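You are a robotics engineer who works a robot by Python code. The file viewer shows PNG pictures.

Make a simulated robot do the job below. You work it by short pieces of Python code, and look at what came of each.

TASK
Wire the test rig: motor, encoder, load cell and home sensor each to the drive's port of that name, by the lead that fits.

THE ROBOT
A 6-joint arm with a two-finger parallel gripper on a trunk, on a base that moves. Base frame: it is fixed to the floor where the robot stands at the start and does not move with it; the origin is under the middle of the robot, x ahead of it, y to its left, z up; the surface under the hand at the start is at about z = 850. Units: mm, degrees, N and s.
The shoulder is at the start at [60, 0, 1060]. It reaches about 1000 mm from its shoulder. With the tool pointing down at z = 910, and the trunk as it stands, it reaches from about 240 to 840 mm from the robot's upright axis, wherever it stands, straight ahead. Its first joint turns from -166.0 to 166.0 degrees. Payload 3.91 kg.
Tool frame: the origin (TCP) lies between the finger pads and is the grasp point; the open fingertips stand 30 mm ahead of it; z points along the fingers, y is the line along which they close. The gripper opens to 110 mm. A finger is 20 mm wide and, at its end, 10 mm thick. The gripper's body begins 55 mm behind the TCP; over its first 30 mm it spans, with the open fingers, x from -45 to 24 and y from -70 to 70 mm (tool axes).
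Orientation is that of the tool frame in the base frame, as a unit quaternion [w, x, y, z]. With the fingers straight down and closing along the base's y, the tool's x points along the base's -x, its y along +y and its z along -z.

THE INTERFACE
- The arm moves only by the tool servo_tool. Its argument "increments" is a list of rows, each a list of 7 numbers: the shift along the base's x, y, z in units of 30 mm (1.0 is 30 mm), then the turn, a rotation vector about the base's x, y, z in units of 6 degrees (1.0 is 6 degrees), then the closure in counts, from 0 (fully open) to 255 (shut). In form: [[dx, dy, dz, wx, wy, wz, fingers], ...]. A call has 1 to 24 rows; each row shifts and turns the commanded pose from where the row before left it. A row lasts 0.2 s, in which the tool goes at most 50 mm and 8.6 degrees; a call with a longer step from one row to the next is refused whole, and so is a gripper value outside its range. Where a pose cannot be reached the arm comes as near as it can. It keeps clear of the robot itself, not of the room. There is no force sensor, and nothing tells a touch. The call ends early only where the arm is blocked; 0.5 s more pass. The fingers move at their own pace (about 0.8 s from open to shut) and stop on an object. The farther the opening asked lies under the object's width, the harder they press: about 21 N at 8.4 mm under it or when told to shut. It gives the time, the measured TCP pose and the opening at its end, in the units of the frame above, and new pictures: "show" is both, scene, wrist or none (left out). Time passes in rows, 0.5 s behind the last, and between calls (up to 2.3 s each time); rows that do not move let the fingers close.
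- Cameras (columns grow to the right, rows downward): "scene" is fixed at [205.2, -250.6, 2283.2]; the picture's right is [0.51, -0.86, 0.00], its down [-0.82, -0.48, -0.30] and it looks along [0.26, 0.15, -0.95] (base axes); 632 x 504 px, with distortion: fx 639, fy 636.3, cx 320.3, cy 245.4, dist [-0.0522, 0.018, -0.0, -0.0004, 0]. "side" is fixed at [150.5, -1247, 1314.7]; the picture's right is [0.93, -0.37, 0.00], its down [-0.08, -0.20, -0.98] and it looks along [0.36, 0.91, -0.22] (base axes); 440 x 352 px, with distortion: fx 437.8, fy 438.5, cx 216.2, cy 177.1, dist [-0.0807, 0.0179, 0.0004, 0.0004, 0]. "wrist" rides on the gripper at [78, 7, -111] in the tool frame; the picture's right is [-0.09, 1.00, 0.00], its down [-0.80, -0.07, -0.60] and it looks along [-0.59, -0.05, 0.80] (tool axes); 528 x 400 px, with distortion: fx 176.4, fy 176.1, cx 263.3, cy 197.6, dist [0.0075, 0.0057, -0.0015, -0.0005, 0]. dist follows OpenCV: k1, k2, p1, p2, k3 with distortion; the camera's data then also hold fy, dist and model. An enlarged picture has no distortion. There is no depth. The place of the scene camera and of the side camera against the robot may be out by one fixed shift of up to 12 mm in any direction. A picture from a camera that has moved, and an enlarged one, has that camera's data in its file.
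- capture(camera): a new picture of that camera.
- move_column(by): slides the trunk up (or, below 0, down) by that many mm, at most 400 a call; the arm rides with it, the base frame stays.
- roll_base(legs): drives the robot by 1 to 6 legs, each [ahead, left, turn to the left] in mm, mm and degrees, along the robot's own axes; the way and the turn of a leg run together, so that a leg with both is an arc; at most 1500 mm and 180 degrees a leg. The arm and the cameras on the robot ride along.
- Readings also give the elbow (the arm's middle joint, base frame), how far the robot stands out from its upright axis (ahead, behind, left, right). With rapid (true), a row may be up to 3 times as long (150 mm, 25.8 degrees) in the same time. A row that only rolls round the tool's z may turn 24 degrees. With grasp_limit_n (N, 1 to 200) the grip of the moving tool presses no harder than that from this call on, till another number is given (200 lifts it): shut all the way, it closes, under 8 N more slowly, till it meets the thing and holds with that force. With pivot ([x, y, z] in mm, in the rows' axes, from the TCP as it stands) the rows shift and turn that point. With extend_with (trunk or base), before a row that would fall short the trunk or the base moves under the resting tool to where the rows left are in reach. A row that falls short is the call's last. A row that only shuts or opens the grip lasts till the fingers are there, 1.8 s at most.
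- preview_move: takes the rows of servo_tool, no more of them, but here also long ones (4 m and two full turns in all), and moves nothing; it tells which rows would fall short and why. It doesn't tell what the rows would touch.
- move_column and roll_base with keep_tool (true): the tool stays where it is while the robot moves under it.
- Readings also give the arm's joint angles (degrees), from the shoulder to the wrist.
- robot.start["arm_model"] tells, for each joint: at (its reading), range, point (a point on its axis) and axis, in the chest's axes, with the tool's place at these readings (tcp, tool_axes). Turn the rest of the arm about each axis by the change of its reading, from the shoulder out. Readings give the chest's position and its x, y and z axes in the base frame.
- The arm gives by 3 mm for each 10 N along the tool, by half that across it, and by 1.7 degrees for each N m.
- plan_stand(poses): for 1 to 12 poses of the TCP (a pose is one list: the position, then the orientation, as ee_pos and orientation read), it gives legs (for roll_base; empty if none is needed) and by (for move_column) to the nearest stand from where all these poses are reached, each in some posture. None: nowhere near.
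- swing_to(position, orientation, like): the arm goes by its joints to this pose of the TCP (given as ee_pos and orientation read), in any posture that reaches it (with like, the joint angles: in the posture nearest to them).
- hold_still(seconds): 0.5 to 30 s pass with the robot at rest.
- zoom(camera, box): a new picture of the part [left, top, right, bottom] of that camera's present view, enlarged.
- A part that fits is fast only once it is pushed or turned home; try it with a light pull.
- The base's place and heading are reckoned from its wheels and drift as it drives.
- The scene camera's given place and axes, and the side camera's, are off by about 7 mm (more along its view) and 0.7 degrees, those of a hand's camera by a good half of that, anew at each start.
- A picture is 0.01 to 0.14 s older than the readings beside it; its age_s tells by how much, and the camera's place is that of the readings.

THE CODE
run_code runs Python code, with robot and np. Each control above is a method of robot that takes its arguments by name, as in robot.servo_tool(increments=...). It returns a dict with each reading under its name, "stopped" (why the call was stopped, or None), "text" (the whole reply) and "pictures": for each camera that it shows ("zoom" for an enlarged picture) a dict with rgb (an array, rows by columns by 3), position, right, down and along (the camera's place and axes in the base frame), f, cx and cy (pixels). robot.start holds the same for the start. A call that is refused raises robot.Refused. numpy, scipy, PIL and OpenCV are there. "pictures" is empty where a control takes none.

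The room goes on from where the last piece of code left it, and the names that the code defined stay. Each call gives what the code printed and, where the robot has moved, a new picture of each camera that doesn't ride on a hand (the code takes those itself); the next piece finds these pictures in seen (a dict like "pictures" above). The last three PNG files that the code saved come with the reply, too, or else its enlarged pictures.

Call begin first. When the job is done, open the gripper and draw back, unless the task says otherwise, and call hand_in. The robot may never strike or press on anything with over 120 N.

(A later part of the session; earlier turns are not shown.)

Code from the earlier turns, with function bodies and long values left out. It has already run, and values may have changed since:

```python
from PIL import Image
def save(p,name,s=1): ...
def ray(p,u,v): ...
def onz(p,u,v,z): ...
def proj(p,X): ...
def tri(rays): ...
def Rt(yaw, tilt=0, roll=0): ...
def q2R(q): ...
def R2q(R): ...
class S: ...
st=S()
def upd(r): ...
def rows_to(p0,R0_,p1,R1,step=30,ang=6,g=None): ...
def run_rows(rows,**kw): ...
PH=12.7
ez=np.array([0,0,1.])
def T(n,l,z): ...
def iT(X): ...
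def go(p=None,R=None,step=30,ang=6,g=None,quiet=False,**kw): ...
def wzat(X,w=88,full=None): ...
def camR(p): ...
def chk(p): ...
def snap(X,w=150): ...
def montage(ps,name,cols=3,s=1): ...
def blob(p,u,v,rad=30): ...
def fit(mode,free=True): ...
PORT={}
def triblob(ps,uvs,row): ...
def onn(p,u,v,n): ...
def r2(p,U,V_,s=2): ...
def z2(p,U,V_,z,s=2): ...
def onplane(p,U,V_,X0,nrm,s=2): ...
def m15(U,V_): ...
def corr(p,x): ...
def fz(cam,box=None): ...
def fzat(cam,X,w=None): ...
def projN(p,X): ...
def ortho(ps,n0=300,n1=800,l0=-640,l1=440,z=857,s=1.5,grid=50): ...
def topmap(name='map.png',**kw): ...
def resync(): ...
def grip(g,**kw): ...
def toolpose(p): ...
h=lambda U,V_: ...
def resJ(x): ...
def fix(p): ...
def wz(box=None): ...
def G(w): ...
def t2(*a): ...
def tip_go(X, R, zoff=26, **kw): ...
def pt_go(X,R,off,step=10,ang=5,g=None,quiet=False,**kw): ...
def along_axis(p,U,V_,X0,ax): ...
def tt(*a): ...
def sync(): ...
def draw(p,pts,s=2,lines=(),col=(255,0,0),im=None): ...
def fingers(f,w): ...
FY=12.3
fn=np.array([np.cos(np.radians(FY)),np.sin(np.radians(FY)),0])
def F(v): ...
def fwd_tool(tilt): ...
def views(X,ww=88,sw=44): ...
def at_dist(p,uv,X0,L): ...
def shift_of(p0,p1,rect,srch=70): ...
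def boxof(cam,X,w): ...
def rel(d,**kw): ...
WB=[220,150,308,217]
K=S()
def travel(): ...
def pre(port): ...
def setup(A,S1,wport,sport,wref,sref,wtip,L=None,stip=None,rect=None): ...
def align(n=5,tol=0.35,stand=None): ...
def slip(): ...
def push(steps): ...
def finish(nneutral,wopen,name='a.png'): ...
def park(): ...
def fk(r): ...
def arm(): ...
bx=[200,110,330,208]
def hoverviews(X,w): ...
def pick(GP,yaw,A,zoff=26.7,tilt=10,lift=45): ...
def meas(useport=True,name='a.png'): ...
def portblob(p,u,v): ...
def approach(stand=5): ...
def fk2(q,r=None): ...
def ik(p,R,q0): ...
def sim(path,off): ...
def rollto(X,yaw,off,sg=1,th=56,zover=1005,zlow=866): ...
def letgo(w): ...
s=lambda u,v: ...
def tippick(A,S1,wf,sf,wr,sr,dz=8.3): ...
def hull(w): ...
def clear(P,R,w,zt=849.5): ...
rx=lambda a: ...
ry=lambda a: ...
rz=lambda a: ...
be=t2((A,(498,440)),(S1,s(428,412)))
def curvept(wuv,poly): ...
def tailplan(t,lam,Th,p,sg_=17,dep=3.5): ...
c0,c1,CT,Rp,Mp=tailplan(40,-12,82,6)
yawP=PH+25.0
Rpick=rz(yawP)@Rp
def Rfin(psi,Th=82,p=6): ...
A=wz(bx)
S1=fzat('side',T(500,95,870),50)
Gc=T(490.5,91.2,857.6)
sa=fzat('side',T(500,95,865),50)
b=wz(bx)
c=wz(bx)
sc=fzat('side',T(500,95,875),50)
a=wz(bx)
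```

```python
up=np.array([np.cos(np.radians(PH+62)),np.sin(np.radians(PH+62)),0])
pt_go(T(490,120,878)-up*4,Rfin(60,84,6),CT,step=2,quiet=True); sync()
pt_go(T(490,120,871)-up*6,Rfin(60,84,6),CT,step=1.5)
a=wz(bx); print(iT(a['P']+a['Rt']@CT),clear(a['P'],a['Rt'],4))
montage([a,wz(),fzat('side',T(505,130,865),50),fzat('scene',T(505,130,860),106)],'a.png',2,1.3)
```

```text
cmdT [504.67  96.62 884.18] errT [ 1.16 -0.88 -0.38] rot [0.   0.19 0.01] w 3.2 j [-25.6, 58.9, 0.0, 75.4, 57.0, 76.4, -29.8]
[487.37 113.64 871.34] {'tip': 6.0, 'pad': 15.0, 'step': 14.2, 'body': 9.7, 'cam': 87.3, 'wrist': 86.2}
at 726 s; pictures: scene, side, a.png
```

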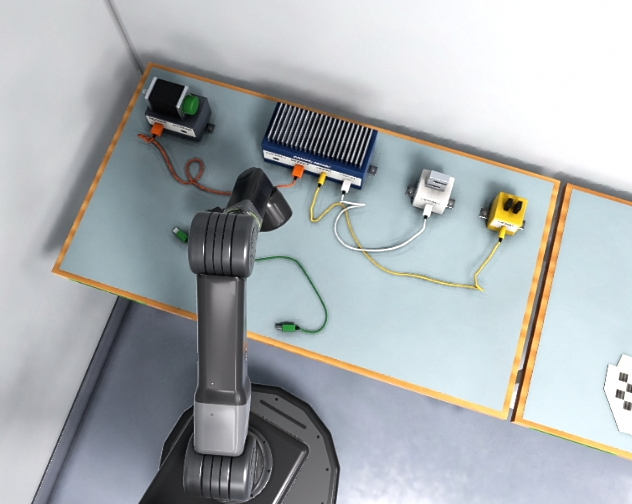

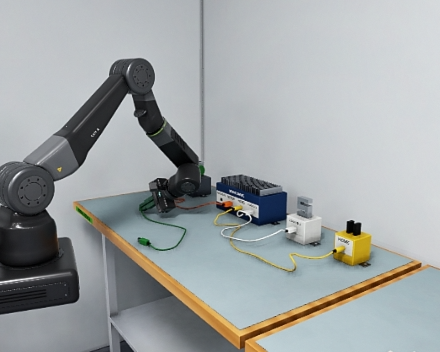

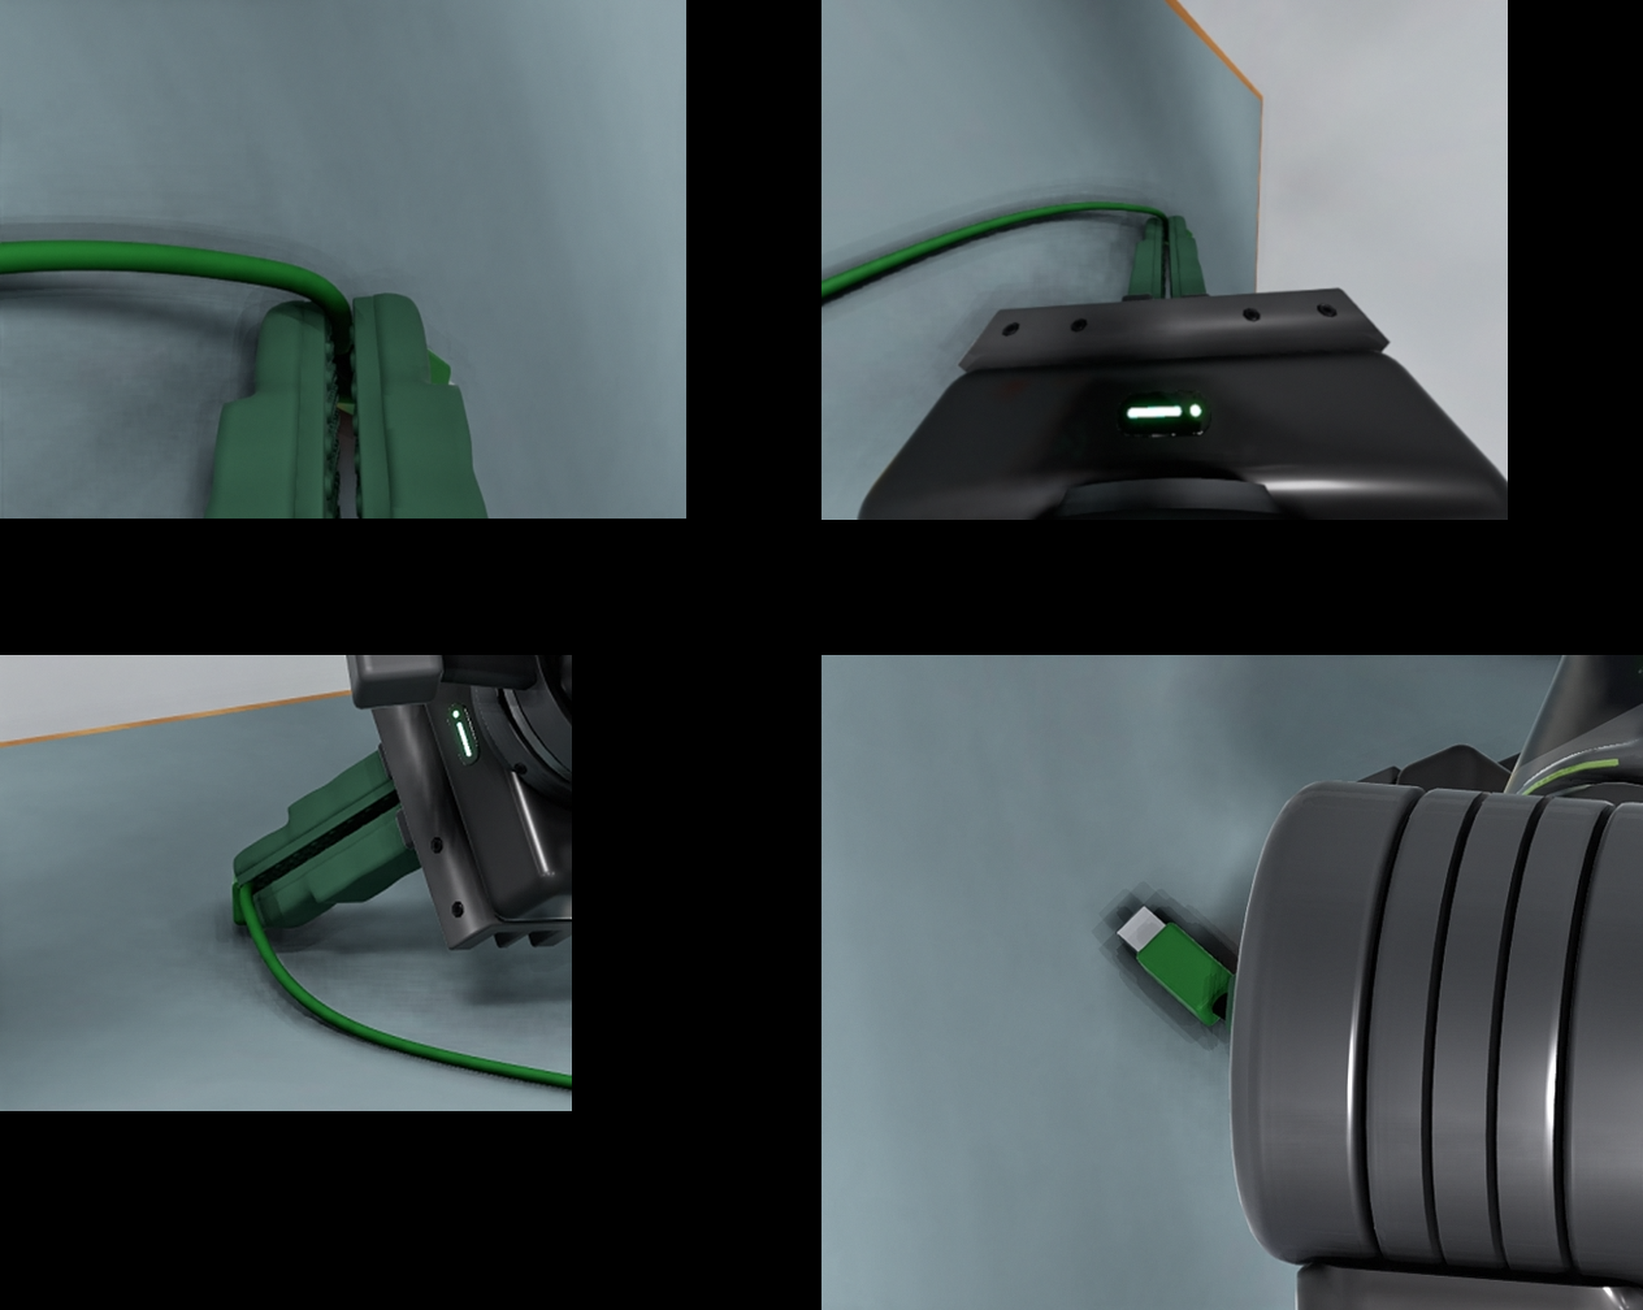

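```python
go(st.cp+[0,0,-2.2],step=1,quiet=True)
a=wz(bx); print(iT(a['P']+a['Rt']@CT),clear(a['P'],a['Rt'],4))
print(grip(G(7.5))); robot.hold_still(seconds=0.5)
b=wz(bx); sb=fzat('scene',T(505,130,860),106)
v=st.cR@(Rt(0,40).T@ez); print(iT(v))
go(st.cp+v*14,step=1.5,quiet=True); c=wz(bx)
go(st.cp+v*25+ez*10,step=5,quiet=True)
go(st.cp+ez*40,step=10,quiet=True); d=wz(bx)
montage([b,sb,c,d,fzat('side',T(505,130,865),50)],'a.png',3,1.0)
```

```text
[486.46 115.19 870.05] {'tip': 4.7, 'pad': 13.7, 'step': 12.9, 'body': 8.4, 'cam': 86.0, 'wrist': 84.8}
7.9
[ 0.88 -0.37  0.28]
at 734 s; pictures: scene, side, a.png
```

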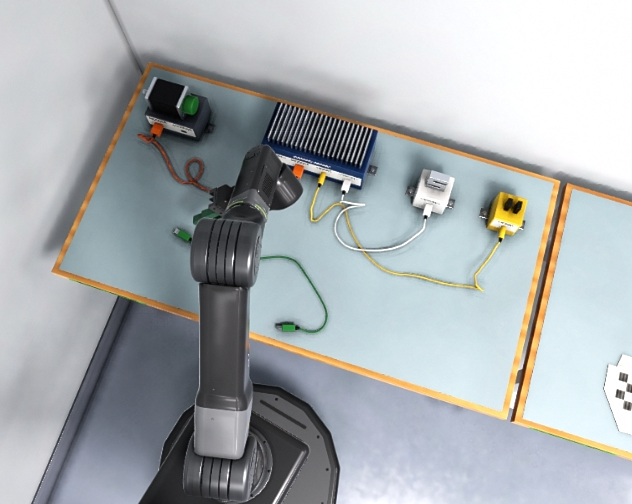

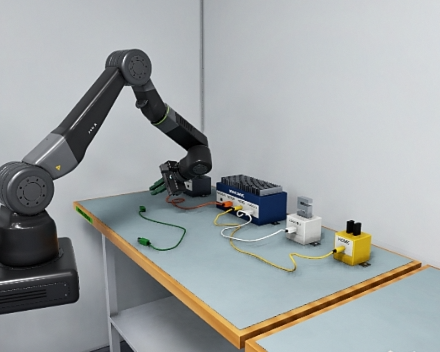

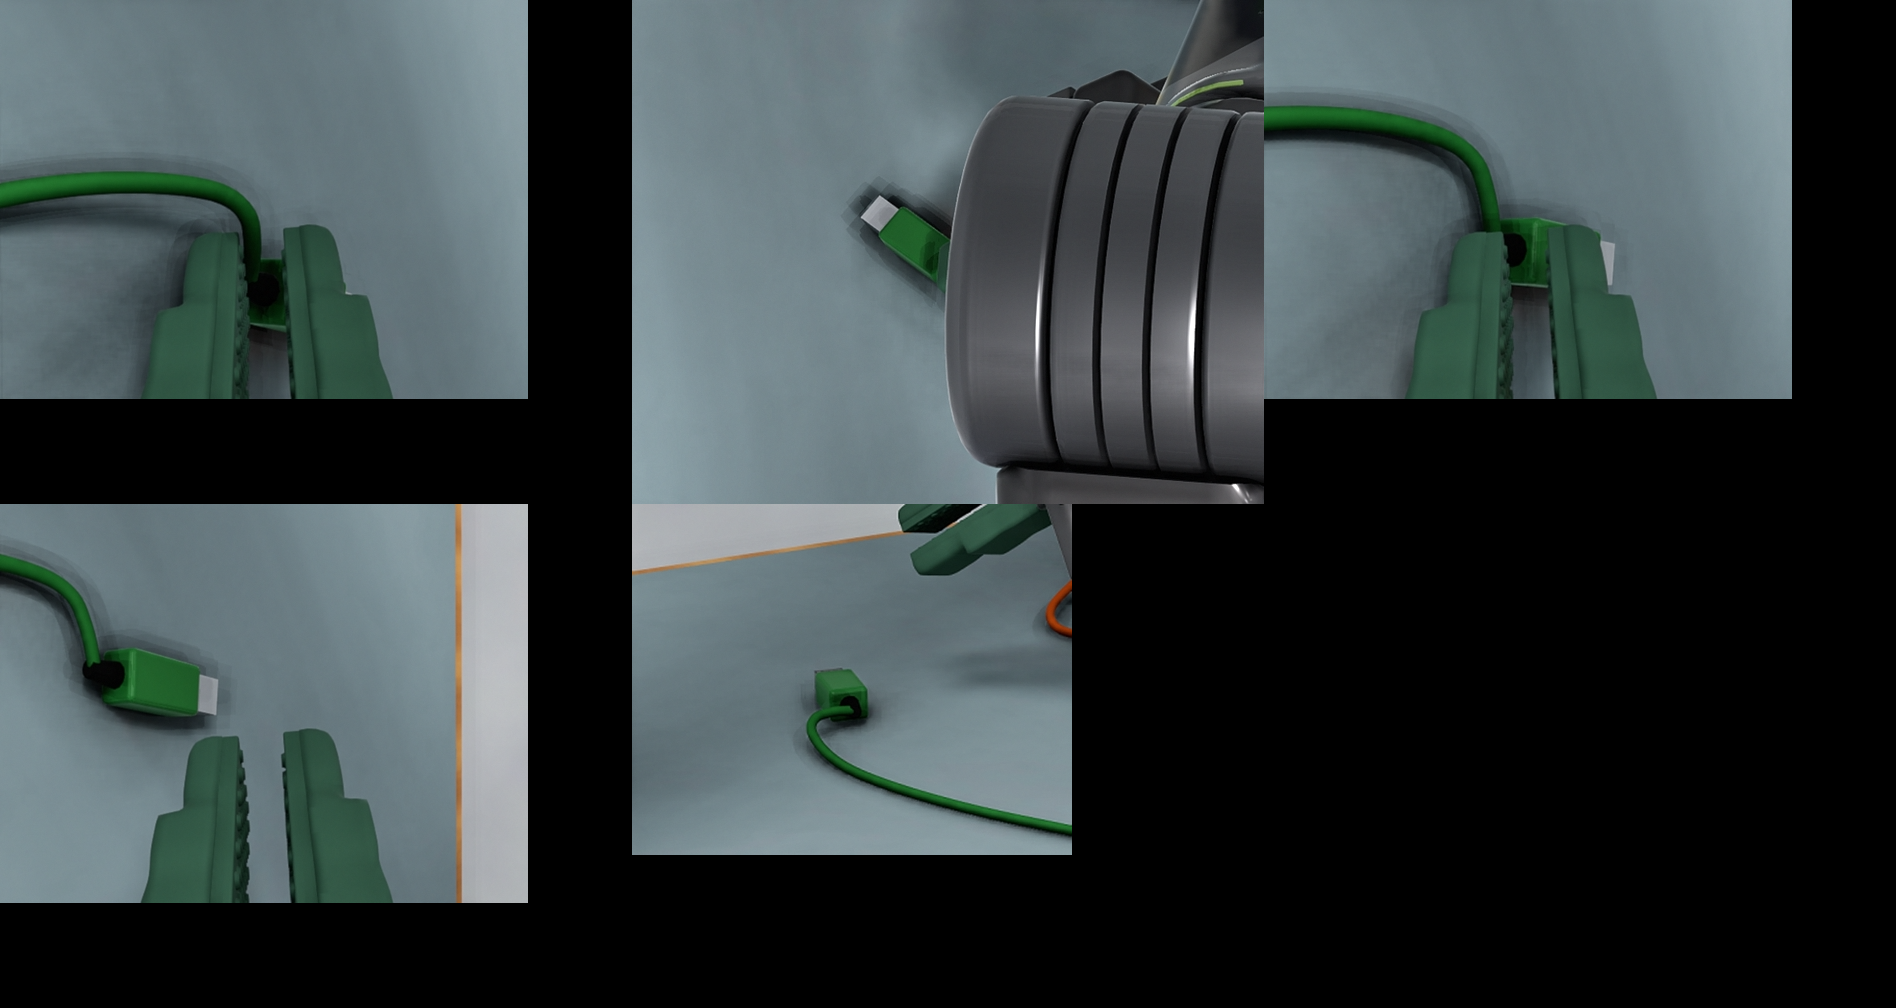

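```python
sc=fz('scene'); tipe=onz(sc,173.5,228.5,860); rear=onz(sc,190,239.5,863); print(iT(tipe),iT(rear))
u=tipe-rear; u[2]=0; u/=np.linalg.norm(u); yw=np.degrees(np.arctan2(u[1],u[0])); print(yw-PH)
C=rear+u*13; C[2]=890
Z=np.array([0,0,27.5])
sim([(C+[0,0,50],Rt(yw,15)),(C,Rt(yw,15))],Z)
pt_go(C+[0,0,50],Rt(yw,15),Z,step=15,ang=5,g=G(30),quiet=True)
pt_go(C,Rt(yw,15),Z,step=10); sync()
C[2]=857
A,S1=hoverviews(C+u*5,30)
```

```text
[515.48 170.38 860.  ] [500.78 122.44 863.  ]
72.95247317931961
q [-47.  37.   0.  89.  14.  43. -47.] maxstep 4.0 min|j6| 43.0 e 0.0 wrist [ 487.   77. 1165.] fore [ 458.  134. 1177.]
q [-47.  43.   0.  90.  16.  37. -50.] maxstep 3.0 min|j6| 37.0 e 0.0 wrist [ 487.   77. 1115.] fore [ 461.  136. 1127.]
cmdT [502.5  128.07 916.56] errT [-1.85 -1.13  0.24] rot [-0.11  0.45  0.32] w 29.8 j [-47.0, 42.8, 0.0, 89.6, 16.1, 37.2, -51.0]
[array([500.34, 221.84]), array([345.94, 233.01]), array([515.18, 268.9 ]), array([359.25, 280.48])]
at 739 s; pictures: scene, side, a.png, b.png
```

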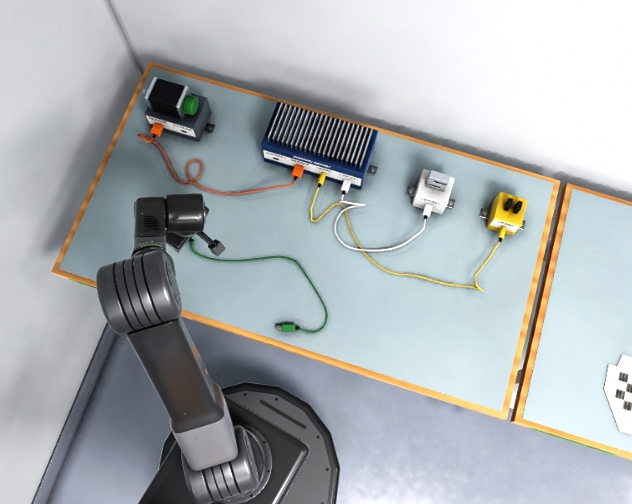

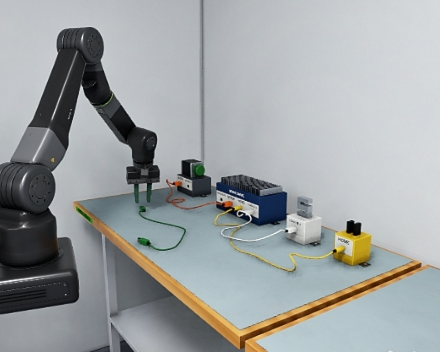

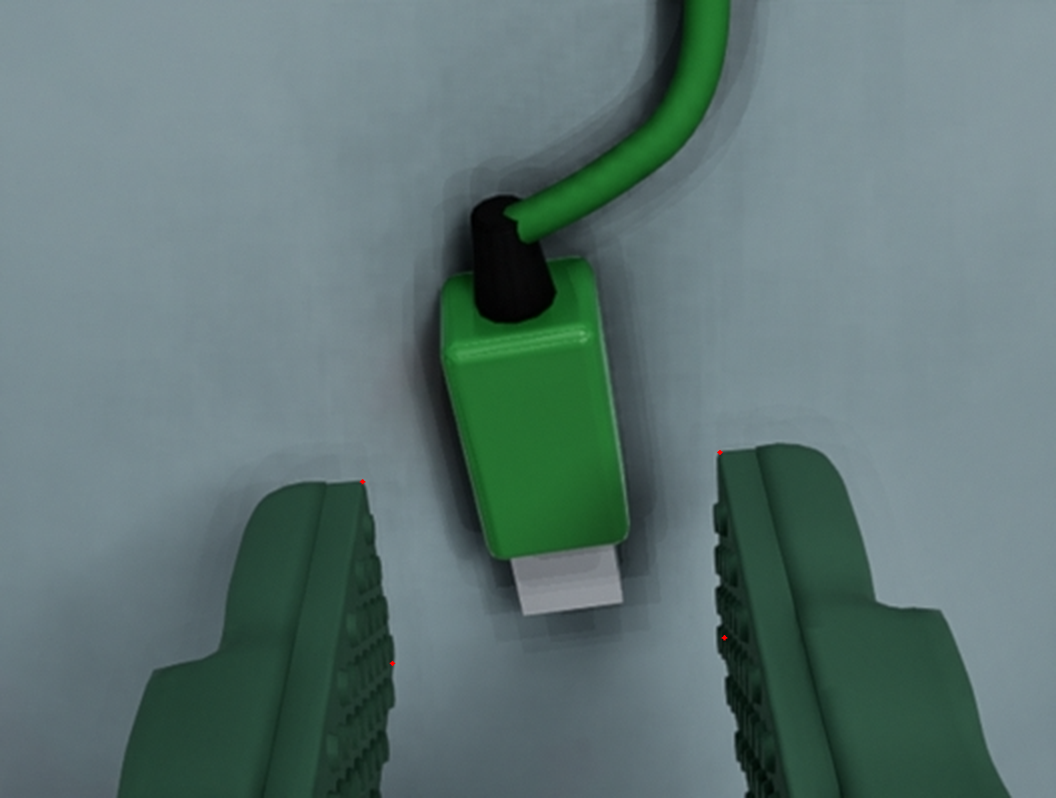

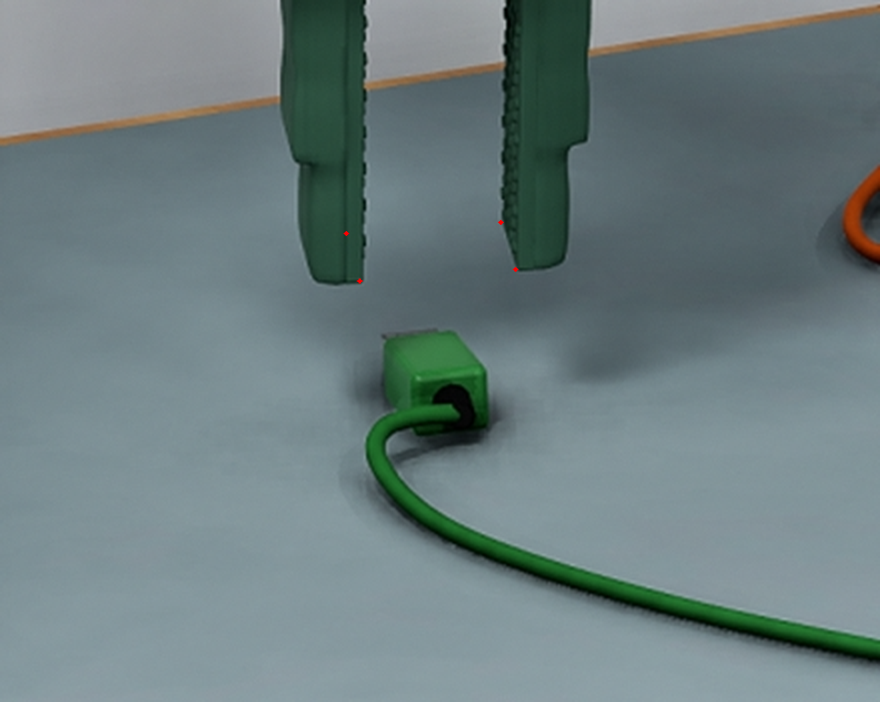

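```python
sh=np.array([-2,-1])
rr=t2((A,(518,346)),(S1,s(450,375))); fr=t2((A,(562,549)),(S1,s(421,334)))
bb=t2((A,(514,293)),(S1,s(451,403)))
tl=t2((A,(523,614)),(S1,s(438,329))); tr=t2((A,(623,602)),(S1,s(382,334)))
for z in (862,863,864):
    a=z2(A,518,346,z); b=z2(A,562,549,z); print(z,iT(a),iT(b),np.degrees(np.arctan2(*(b-a)[[1,0]]))-PH,np.linalg.norm(b-a))
```

```text
[503.16 129.67 861.71] [0.18, 0.18]
[508.66 155.94 863.16] [0.38, 0.38]
[502.34 127.45 856.39] [0.01, 0.01]
[517.55 166.95 860.08] [0.37, 0.37]
[505.94 169.46 860.32] [0.36, 0.36]
862 [502.92 129.55 862.  ] [508.69 157.25 862.  ] 78.23679983656282 28.29209759991658
863 [502.66 128.82 863.  ] [508.39 156.32 863.  ] 78.236799836563 28.084619806610817
864 [502.41 128.09 864.  ] [508.09 155.39 864.  ] 78.23679983656294 27.87714201330505
at 739 s; pictures: none, as the robot has not moved
```

```python
yw=PH+78.2; u=np.array([np.cos(np.radians(yw)),np.sin(np.radians(yw)),0])
GP=bb+13*u; GP[2]=856.2
ims=pick(GP,yw,A,zoff=27.5,tilt=15,lift=60)
OFF=np.array([0,0,27.5])+fwd_tool(15)*30
port=PORT['dE']
sim([(T(600,60,925),Rt(FY+25,15)),(port-fn*35+ez*15,Rt(FY,15)),(port,Rt(FY,15))],OFF)
pt_go(T(600,60,925),Rt(FY+25,15),OFF,step=10,ang=4,quiet=True)
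pt_go(port-fn*50+ez*15,Rt(FY,15),OFF,step=10,ang=4,quiet=True)
pt_go(port-fn*35,Rt(FY,15),OFF,step=5); sync()
montage(ims[:2]+[wz(WB),wz(),fzat('side',port-fn*50,90)],'a.png',3,1.15)
```

```text
cmdT [503.55 133.21 882.76] errT [0.98 0.44 0.24] rot [-0.29 -0.29 -0.61] w 29.8 j [-47.4, 46.9, 0.0, 88.9, 17.4, 34.3, -56.6]
w 15.2
q [-40.  40.   0.  90.  -1.  35.   3.] maxstep 6.0 min|j6| 35.0 e 0.2 wrist [ 518.   22. 1150.] fore [ 487.   80. 1149.]
q [-32.  51.   0.  74.  -8.  41.  25.] maxstep 5.0 min|j6| 35.0 e 0.0 wrist [ 622.   -8. 1129.] fore [ 596.   51. 1122.]
q [-31.  56.   0.  67.  -7.  44.  23.] maxstep 4.0 min|j6| 41.0 e 0.0 wrist [ 657.   -9. 1114.] fore [ 633.   51. 1108.]
cmdT [675.33  -8.76 916.45] errT [ 0.43 -0.23  1.35] rot [-0.42 -0.18 -0.2 ] w 15.2 j [-32.5, 52.0, 0.0, 74.2, -8.7, 40.0, 26.3]
at 753 s; pictures: scene, side, a.png
```

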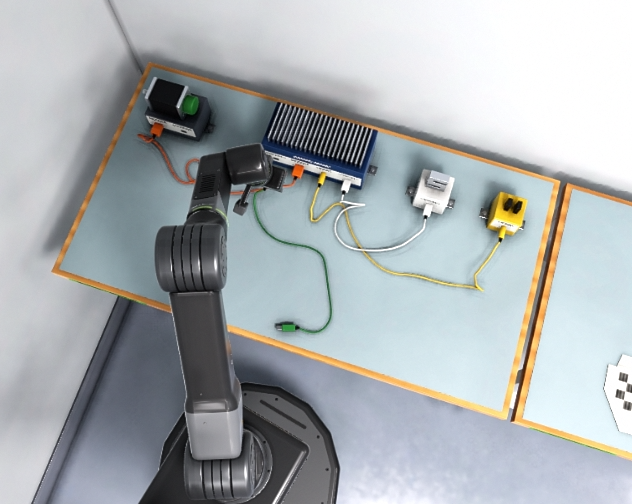

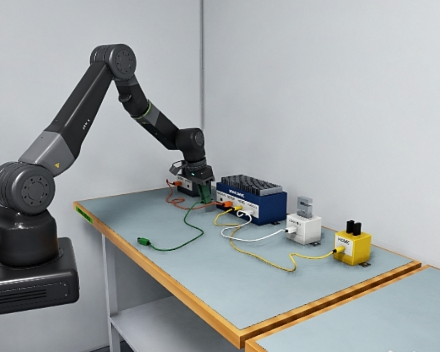

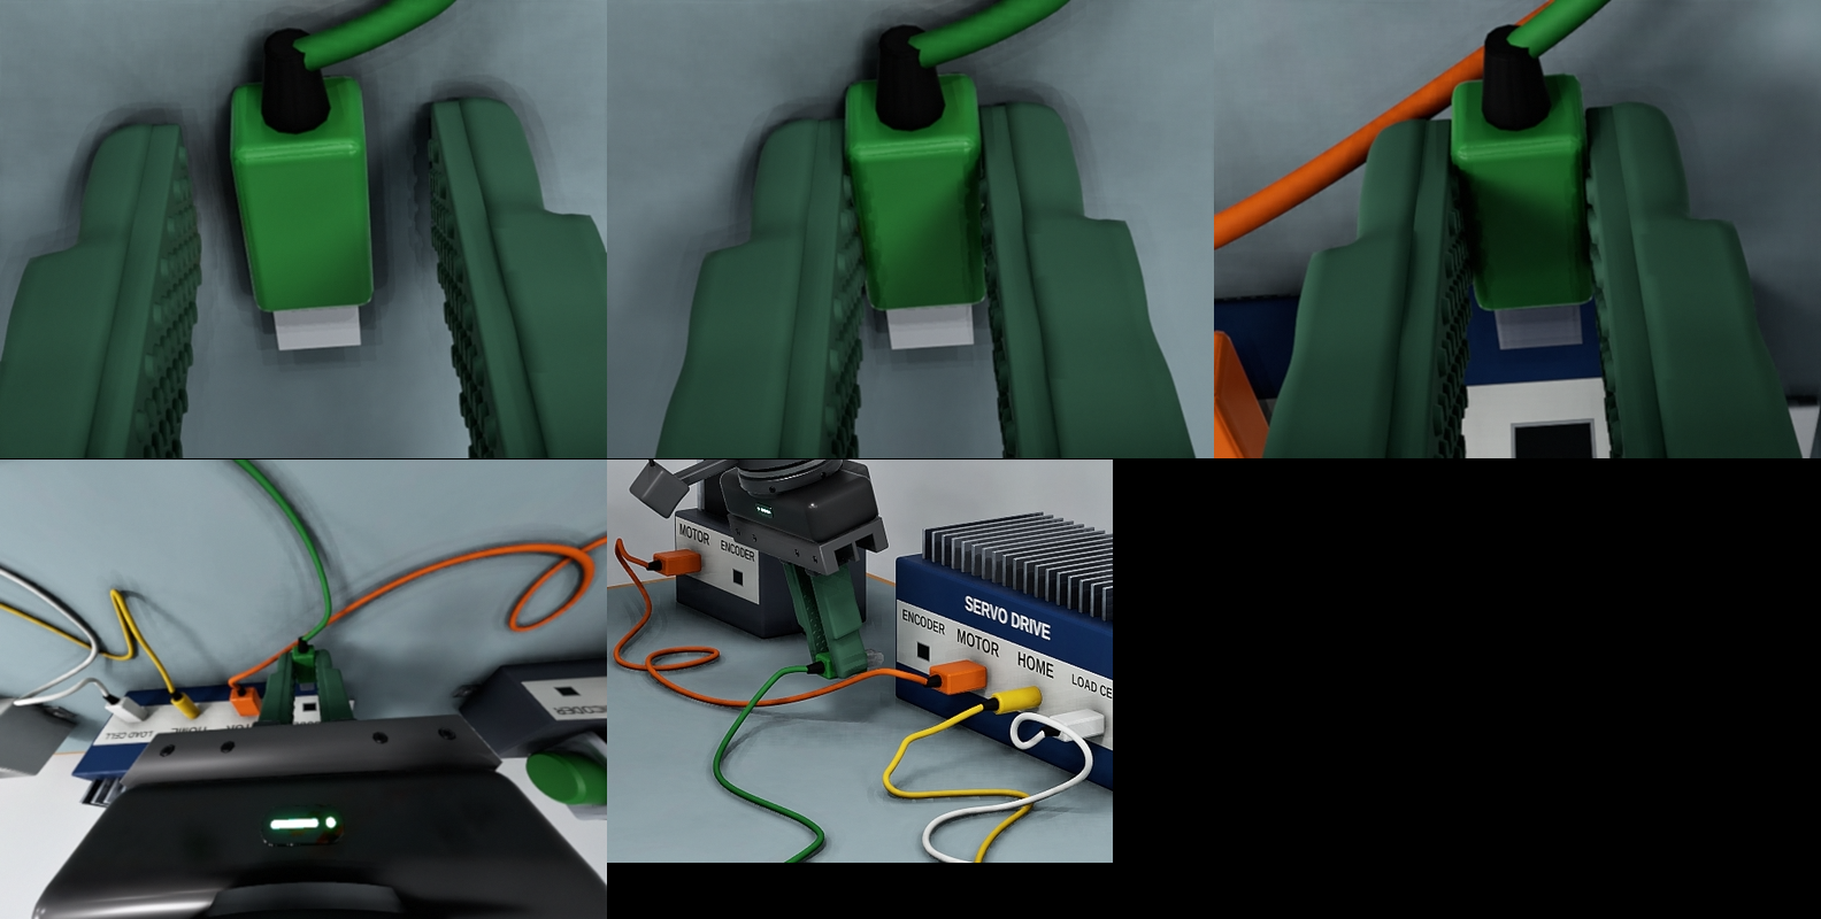

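```python
pt_go(port-fn*15,Rt(FY,15),OFF,step=4)
A,S1=pre(port)
```

```text
cmdT [695.33  -8.9  916.45] errT [-1.01 -1.4  -1.15] rot [ 0.01  0.21 -0.25] w 15.2 j [-31.8, 54.0, 0.0, 70.2, -7.4, 42.0, 24.5]
at 754 s; pictures: scene, side, a.png, b.png
```

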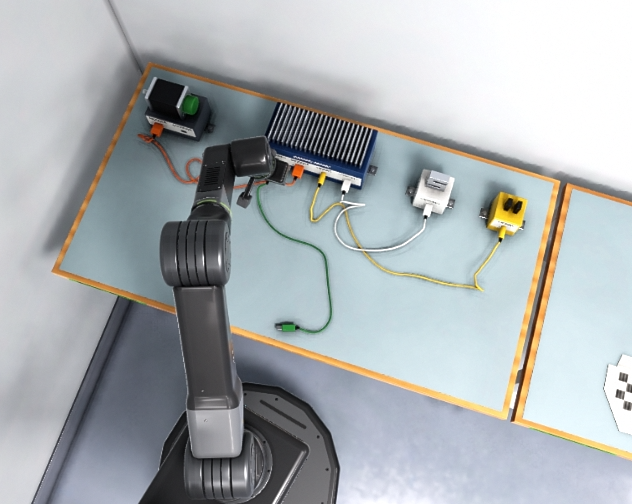

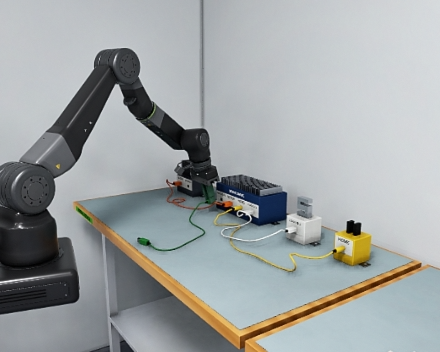

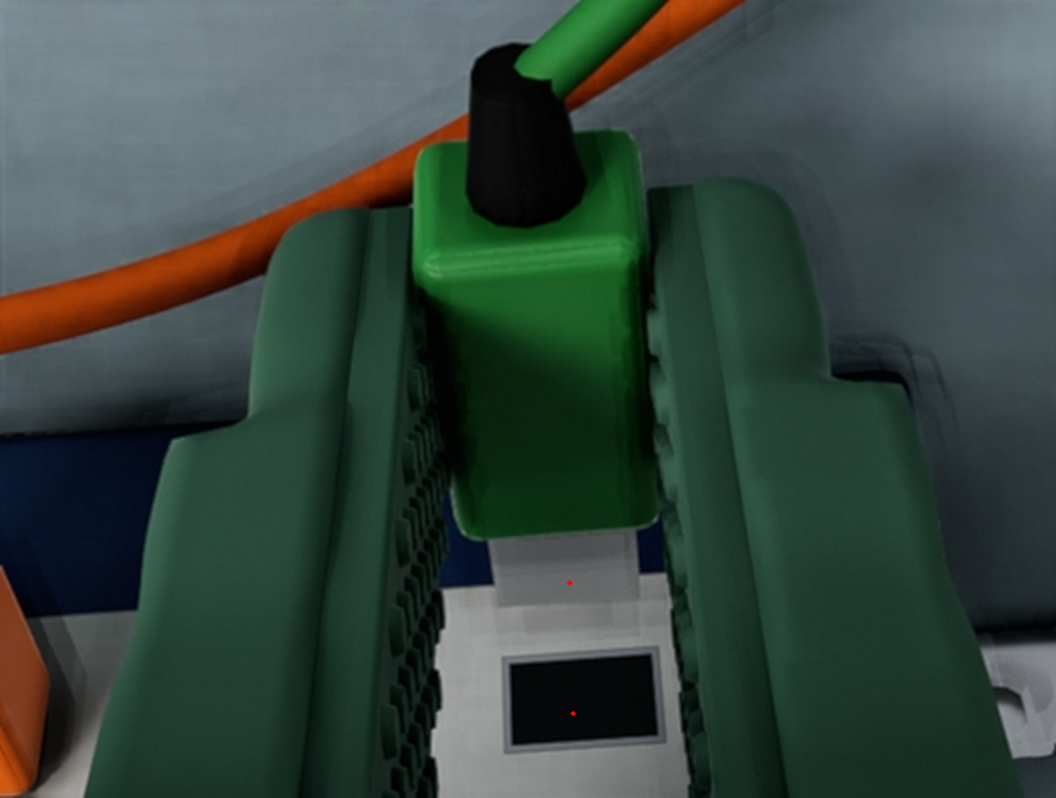

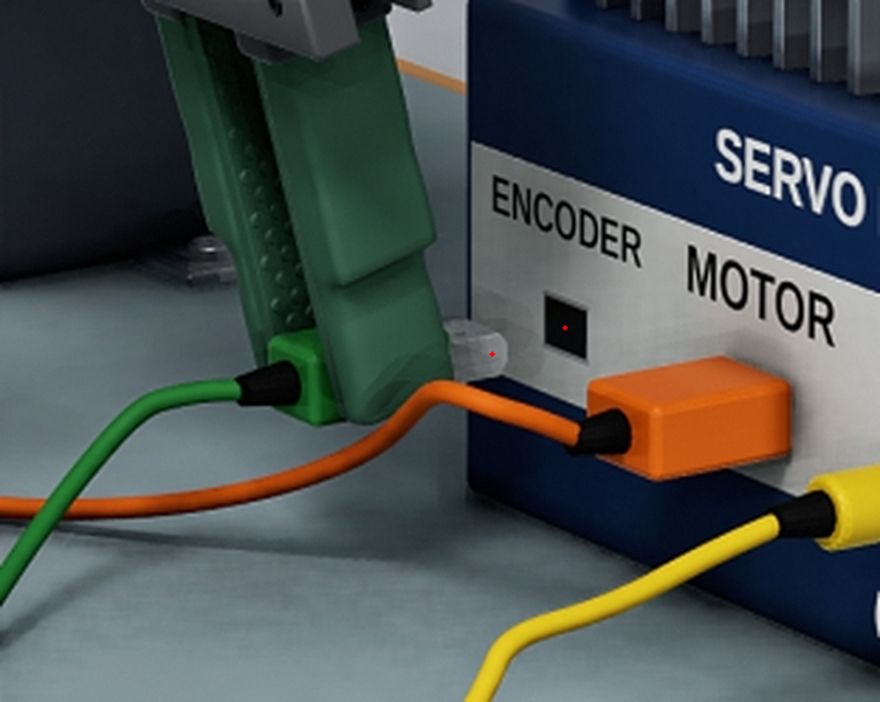

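```python
print(K.rect)
K.holes=[0]
d=setup(A,S1,(583.5,698),(566,326),(526,185),(287,381),(566,585),42.5,(489,350),(240,330,335,418))
print(d)
```

```text
(455, 170, 550, 370)
[747.93  -8.32 889.07] [0.86, 0.86]
[687.64  -7.97 888.49] [0.67, 0.67]
by length: port-tip [17.78  0.27  0.17] yaw -0.2723255522653087 pitch 0.5433641696594554
[731.39  -8.53 887.94] [0.02, 0.02]
by stereo: port-tip [16.53  0.33  1.13] yaw -0.3314046705365445 pitch -0.728384861824423 len 43.75244441796721
[17.16  0.3   0.65]
at 754 s; pictures: none, as the robot has not moved
```

```python
rel([d[0]-9,d[1],d[2]],step=2,quiet=True)
d=approach(6)
```

```text
port-tip [8.53 0.29 0.79] [0.49, 0.49] [0.37, 0.37] q 0.99
port-tip [6.43 0.31 0.25] [0.12, 0.12] [0.22, 0.22] q 0.89
at 756 s; pictures: scene, side, a.png
```

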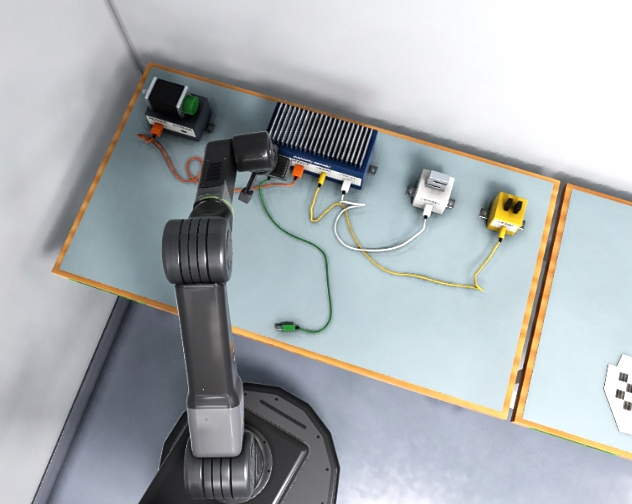

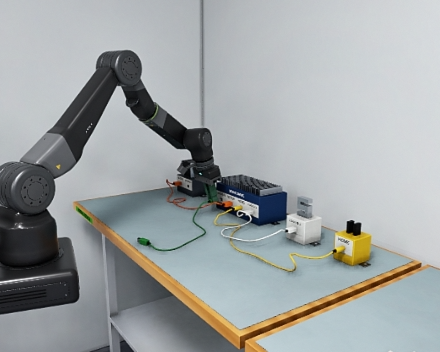

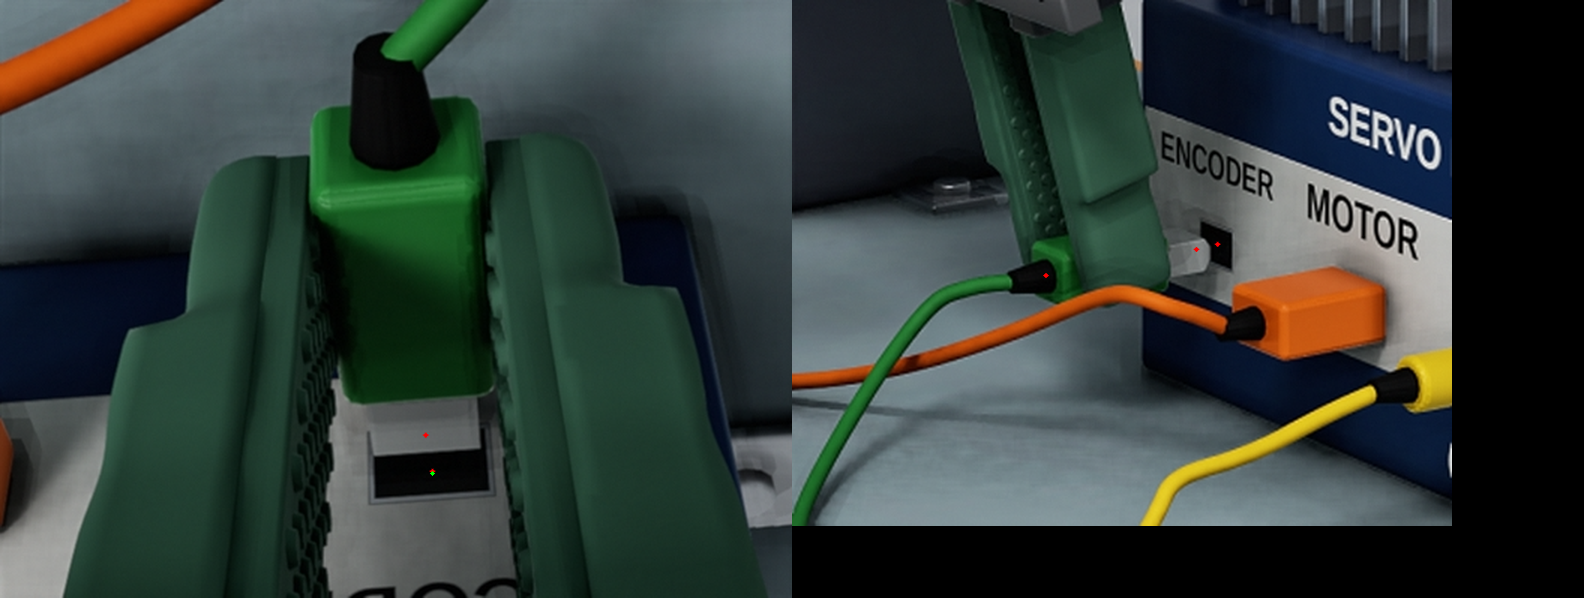

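```python
K.rect=(325,150,435,370)
rel([2,0.35,0.2],step=1,quiet=True)
meas(False)
push([2.5,2.5,2.5,2.5])
meas(False)
```

```text
port-tip(no blob) [ 5.54  0.54 -1.32] [0.23, 0.23] q 0.78
step 2.5 cmd n 710.6 gap [ 1.82 -1.13] q 0.7 err [-0.   -0.75 -1.88] rot [-0.1   0.2  -0.27] slip [-0.06 -0.1 ]
step 2.5 cmd n 713.1 gap [-0.35 -0.81] q 0.67 err [-0.5  -0.98 -1.78] rot [-0.12  0.19 -0.15] slip [-0.05 -0.13]
step 2.5 cmd n 715.6 gap [-2.44 -0.52] q 0.63 err [-1.62 -0.25 -1.78] rot [-0.12  0.19 -0.15] slip [-0.05 -0.17]
step 2.5 cmd n 718.1 gap [-3.75 -0.44] q 0.59 err [-1.69 -0.38 -1.38] rot [-0.24  0.3  -0.17] slip [ 0.01 -0.23]
port-tip(no blob) [-3.46  0.86 -0.34] [0.14, 0.14] q 0.59
at 760 s; pictures: scene, side, a.png
```

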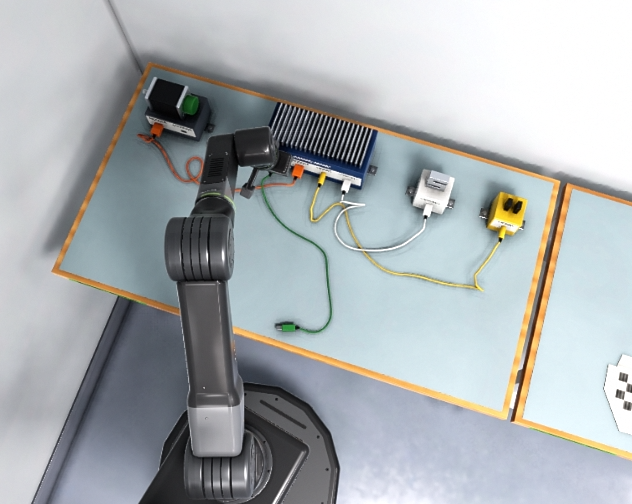

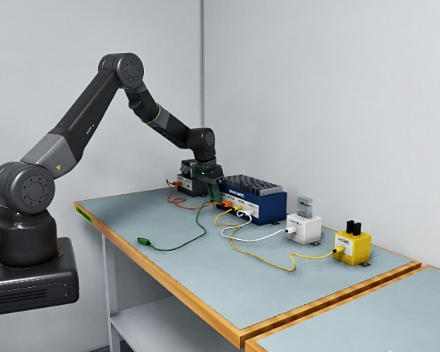

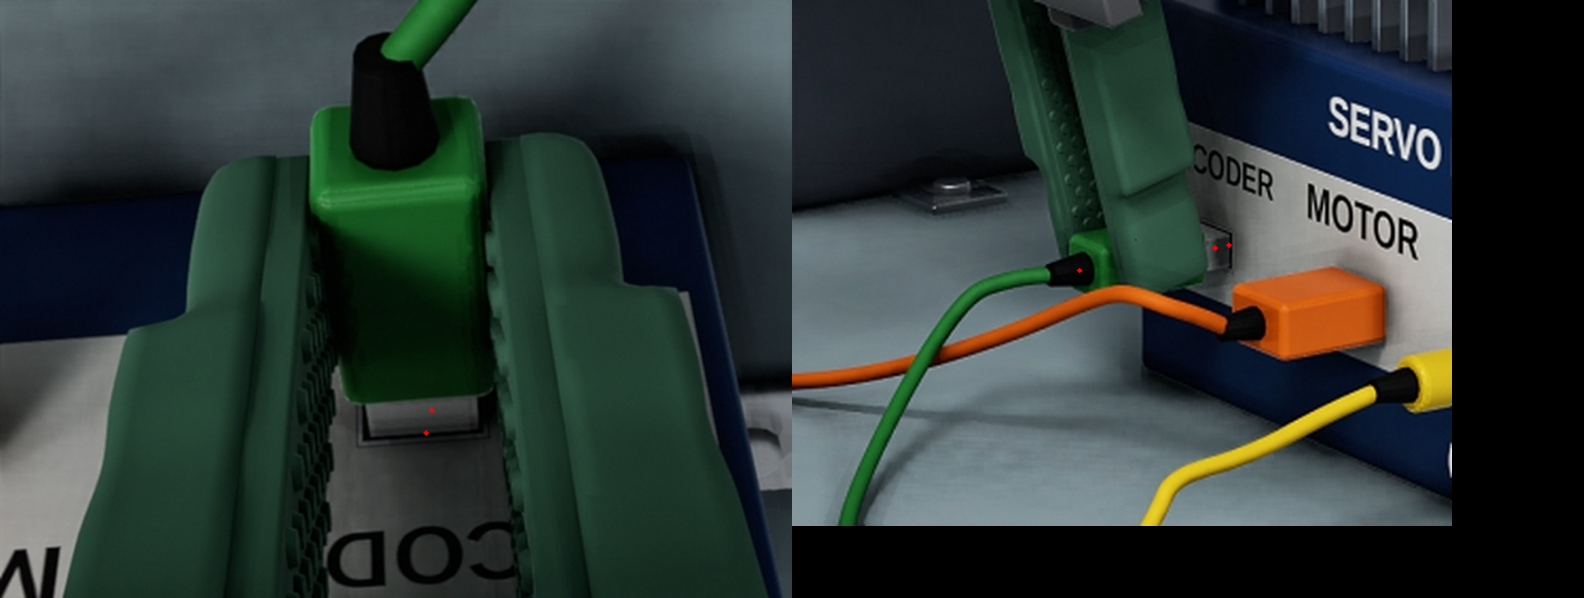

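```python
K.rect=(225,335,305,408)
push([0,2.5,2.5,2.5,2,2])
meas(False)
```

```text
step 0 cmd n 718.1 gap [-5.35 -0.77] q 0.98 err [-1.57 -0.3  -1.38] rot [-0.24  0.3  -0.17] slip [ 0.01 -0.24]
step 2.5 cmd n 720.6 gap [-6.97 -0.87] q 0.98 err [-2.93 -1.16 -2.08] rot [-0.25  0.54 -0.29] slip [-0.01 -0.26]
step 2.5 cmd n 723.1 gap [-7.75 -0.98] q 0.98 err [-4.56 -0.94 -2.78] rot [-0.28  0.65 -0.17] slip [-0.03 -0.31]
step 2.5 cmd n 725.6 gap [-8.97 -1.2 ] q 0.97 err [-4.99 -0.37 -1.38] rot [-0.39  0.87 -0.41] slip [-0.12 -0.35]
step 2 cmd n 727.6 gap [-12.01  -1.2 ] q 0.98 err [-4.1  -1.2  -1.28] rot [-0.49  0.74 -0.43] slip [-0.16 -0.4 ]
step 2 cmd n 729.6 gap [-13.14  -1.26] q 0.97 err [-4.57  0.2  -1.98] rot [-0.49  0.74 -0.43] slip [-0.23 -0.46]
port-tip(no blob) [-12.48   1.22  -0.74] [0.13, 0.13] q 0.97
at 763 s; pictures: scene, side, a.png
```

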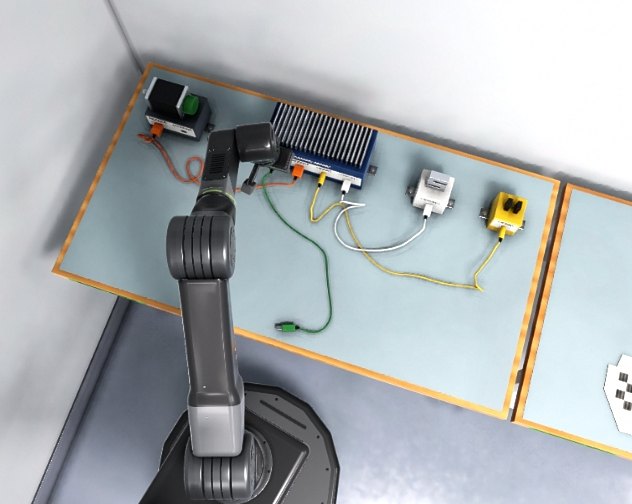

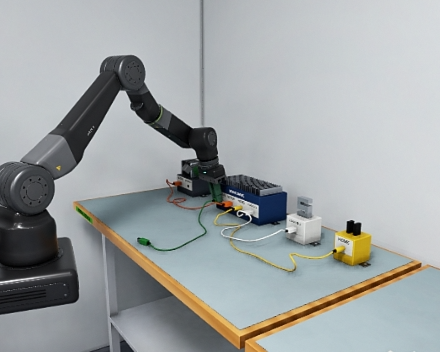

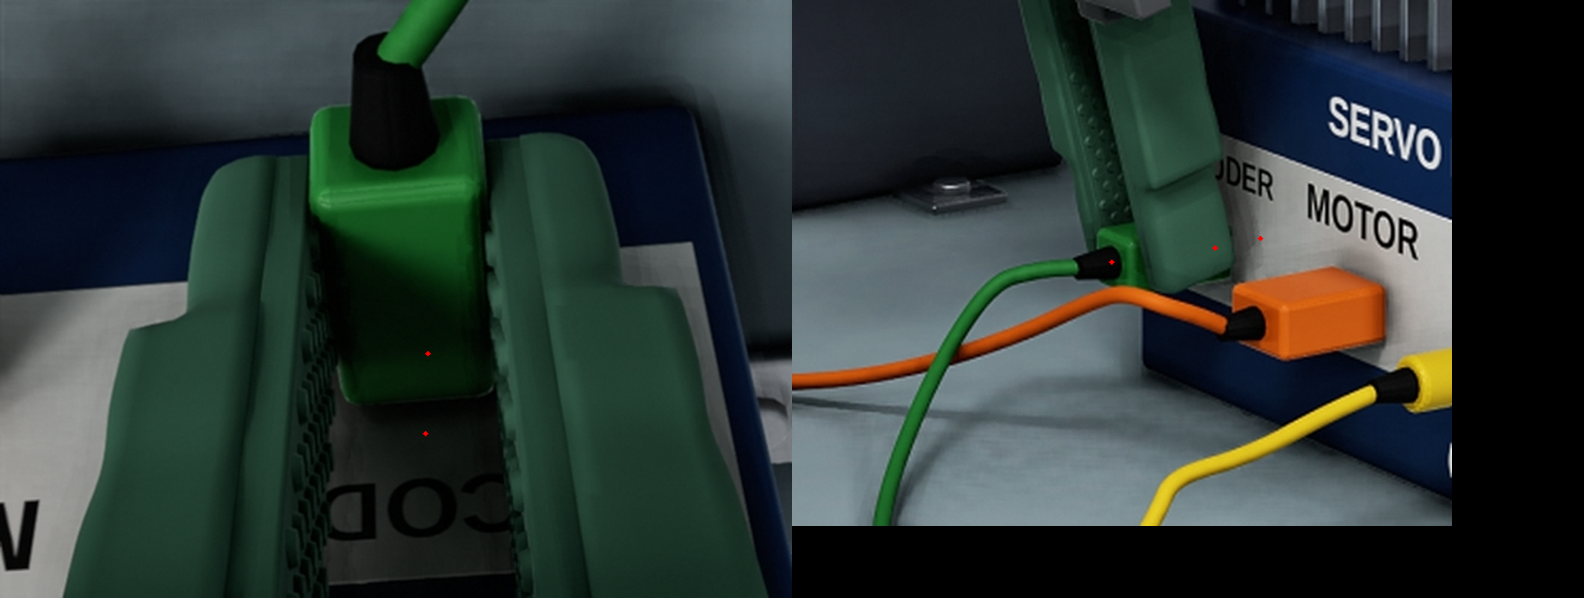

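```python
push([1.5,1.5])
meas(False)
```

```text
step 1.5 cmd n 731.1 gap [-13.37  -1.31] q 0.97 err [-5.97  0.18 -1.88] rot [-0.32  1.22 -0.28] slip [-0.18 -0.5 ]
step 1.5 cmd n 732.6 gap [-13.37  -1.38] q 0.98 err [-7.47  0.18 -1.78] rot [-0.34  1.33 -0.28] slip [-0.25 -0.53]
port-tip(no blob) [-12.82   0.15   0.03] [0.73, 0.73] q 0.98
at 765 s; pictures: scene, side, a.png
```

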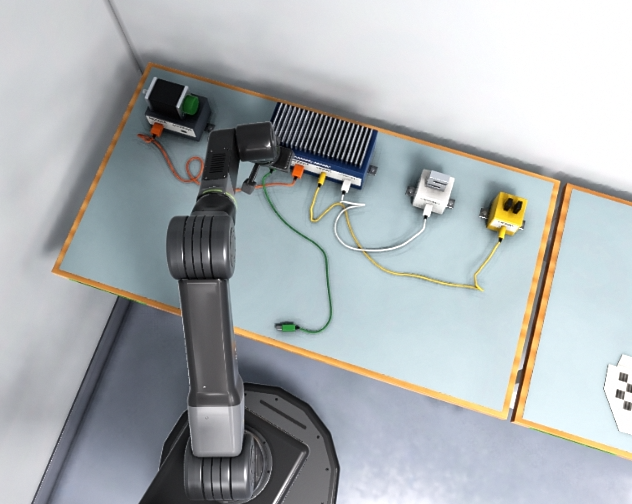

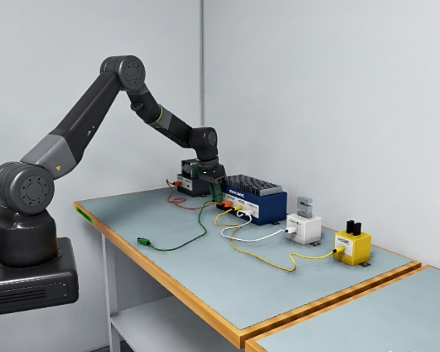

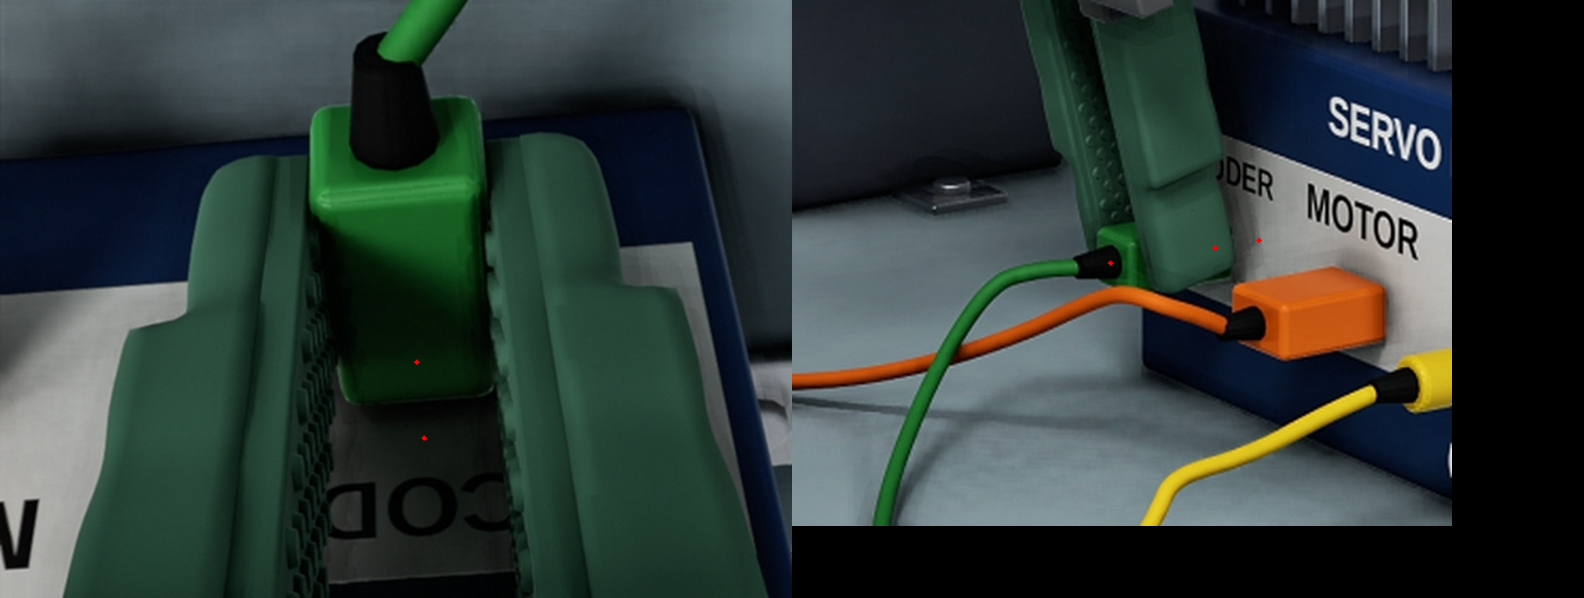

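```python
finish(725.5,28)
```

```text
step -7.067439773331557 cmd n 725.5 gap [-13.37  -0.92] q 0.97 err [-0.72  0.15 -2.18] rot [-0.21  0.3  -0.39] slip [-0.12 -0.44]
step -2.3 cmd n 723.2 gap [-13.37  -0.71] q 0.97 err [ 1.39  0.19 -2.38] rot [-0.2   0.07 -0.28] slip [ 0.09 -0.37]
step 6.8 cmd n 730.0 gap [-13.37  -1.06] q 0.98 err [-5.12  0.13 -2.08] rot [-0.39  0.75 -0.3 ] slip [-0.1  -0.49]
step -4.2 cmd n 725.8 gap [-13.37  -0.94] q 0.97 err [-1.02  0.15 -2.18] rot [-0.35  0.41 -0.3 ] slip [ 0.03 -0.43]
28.1
at 773 s; pictures: scene, side, a.png
```

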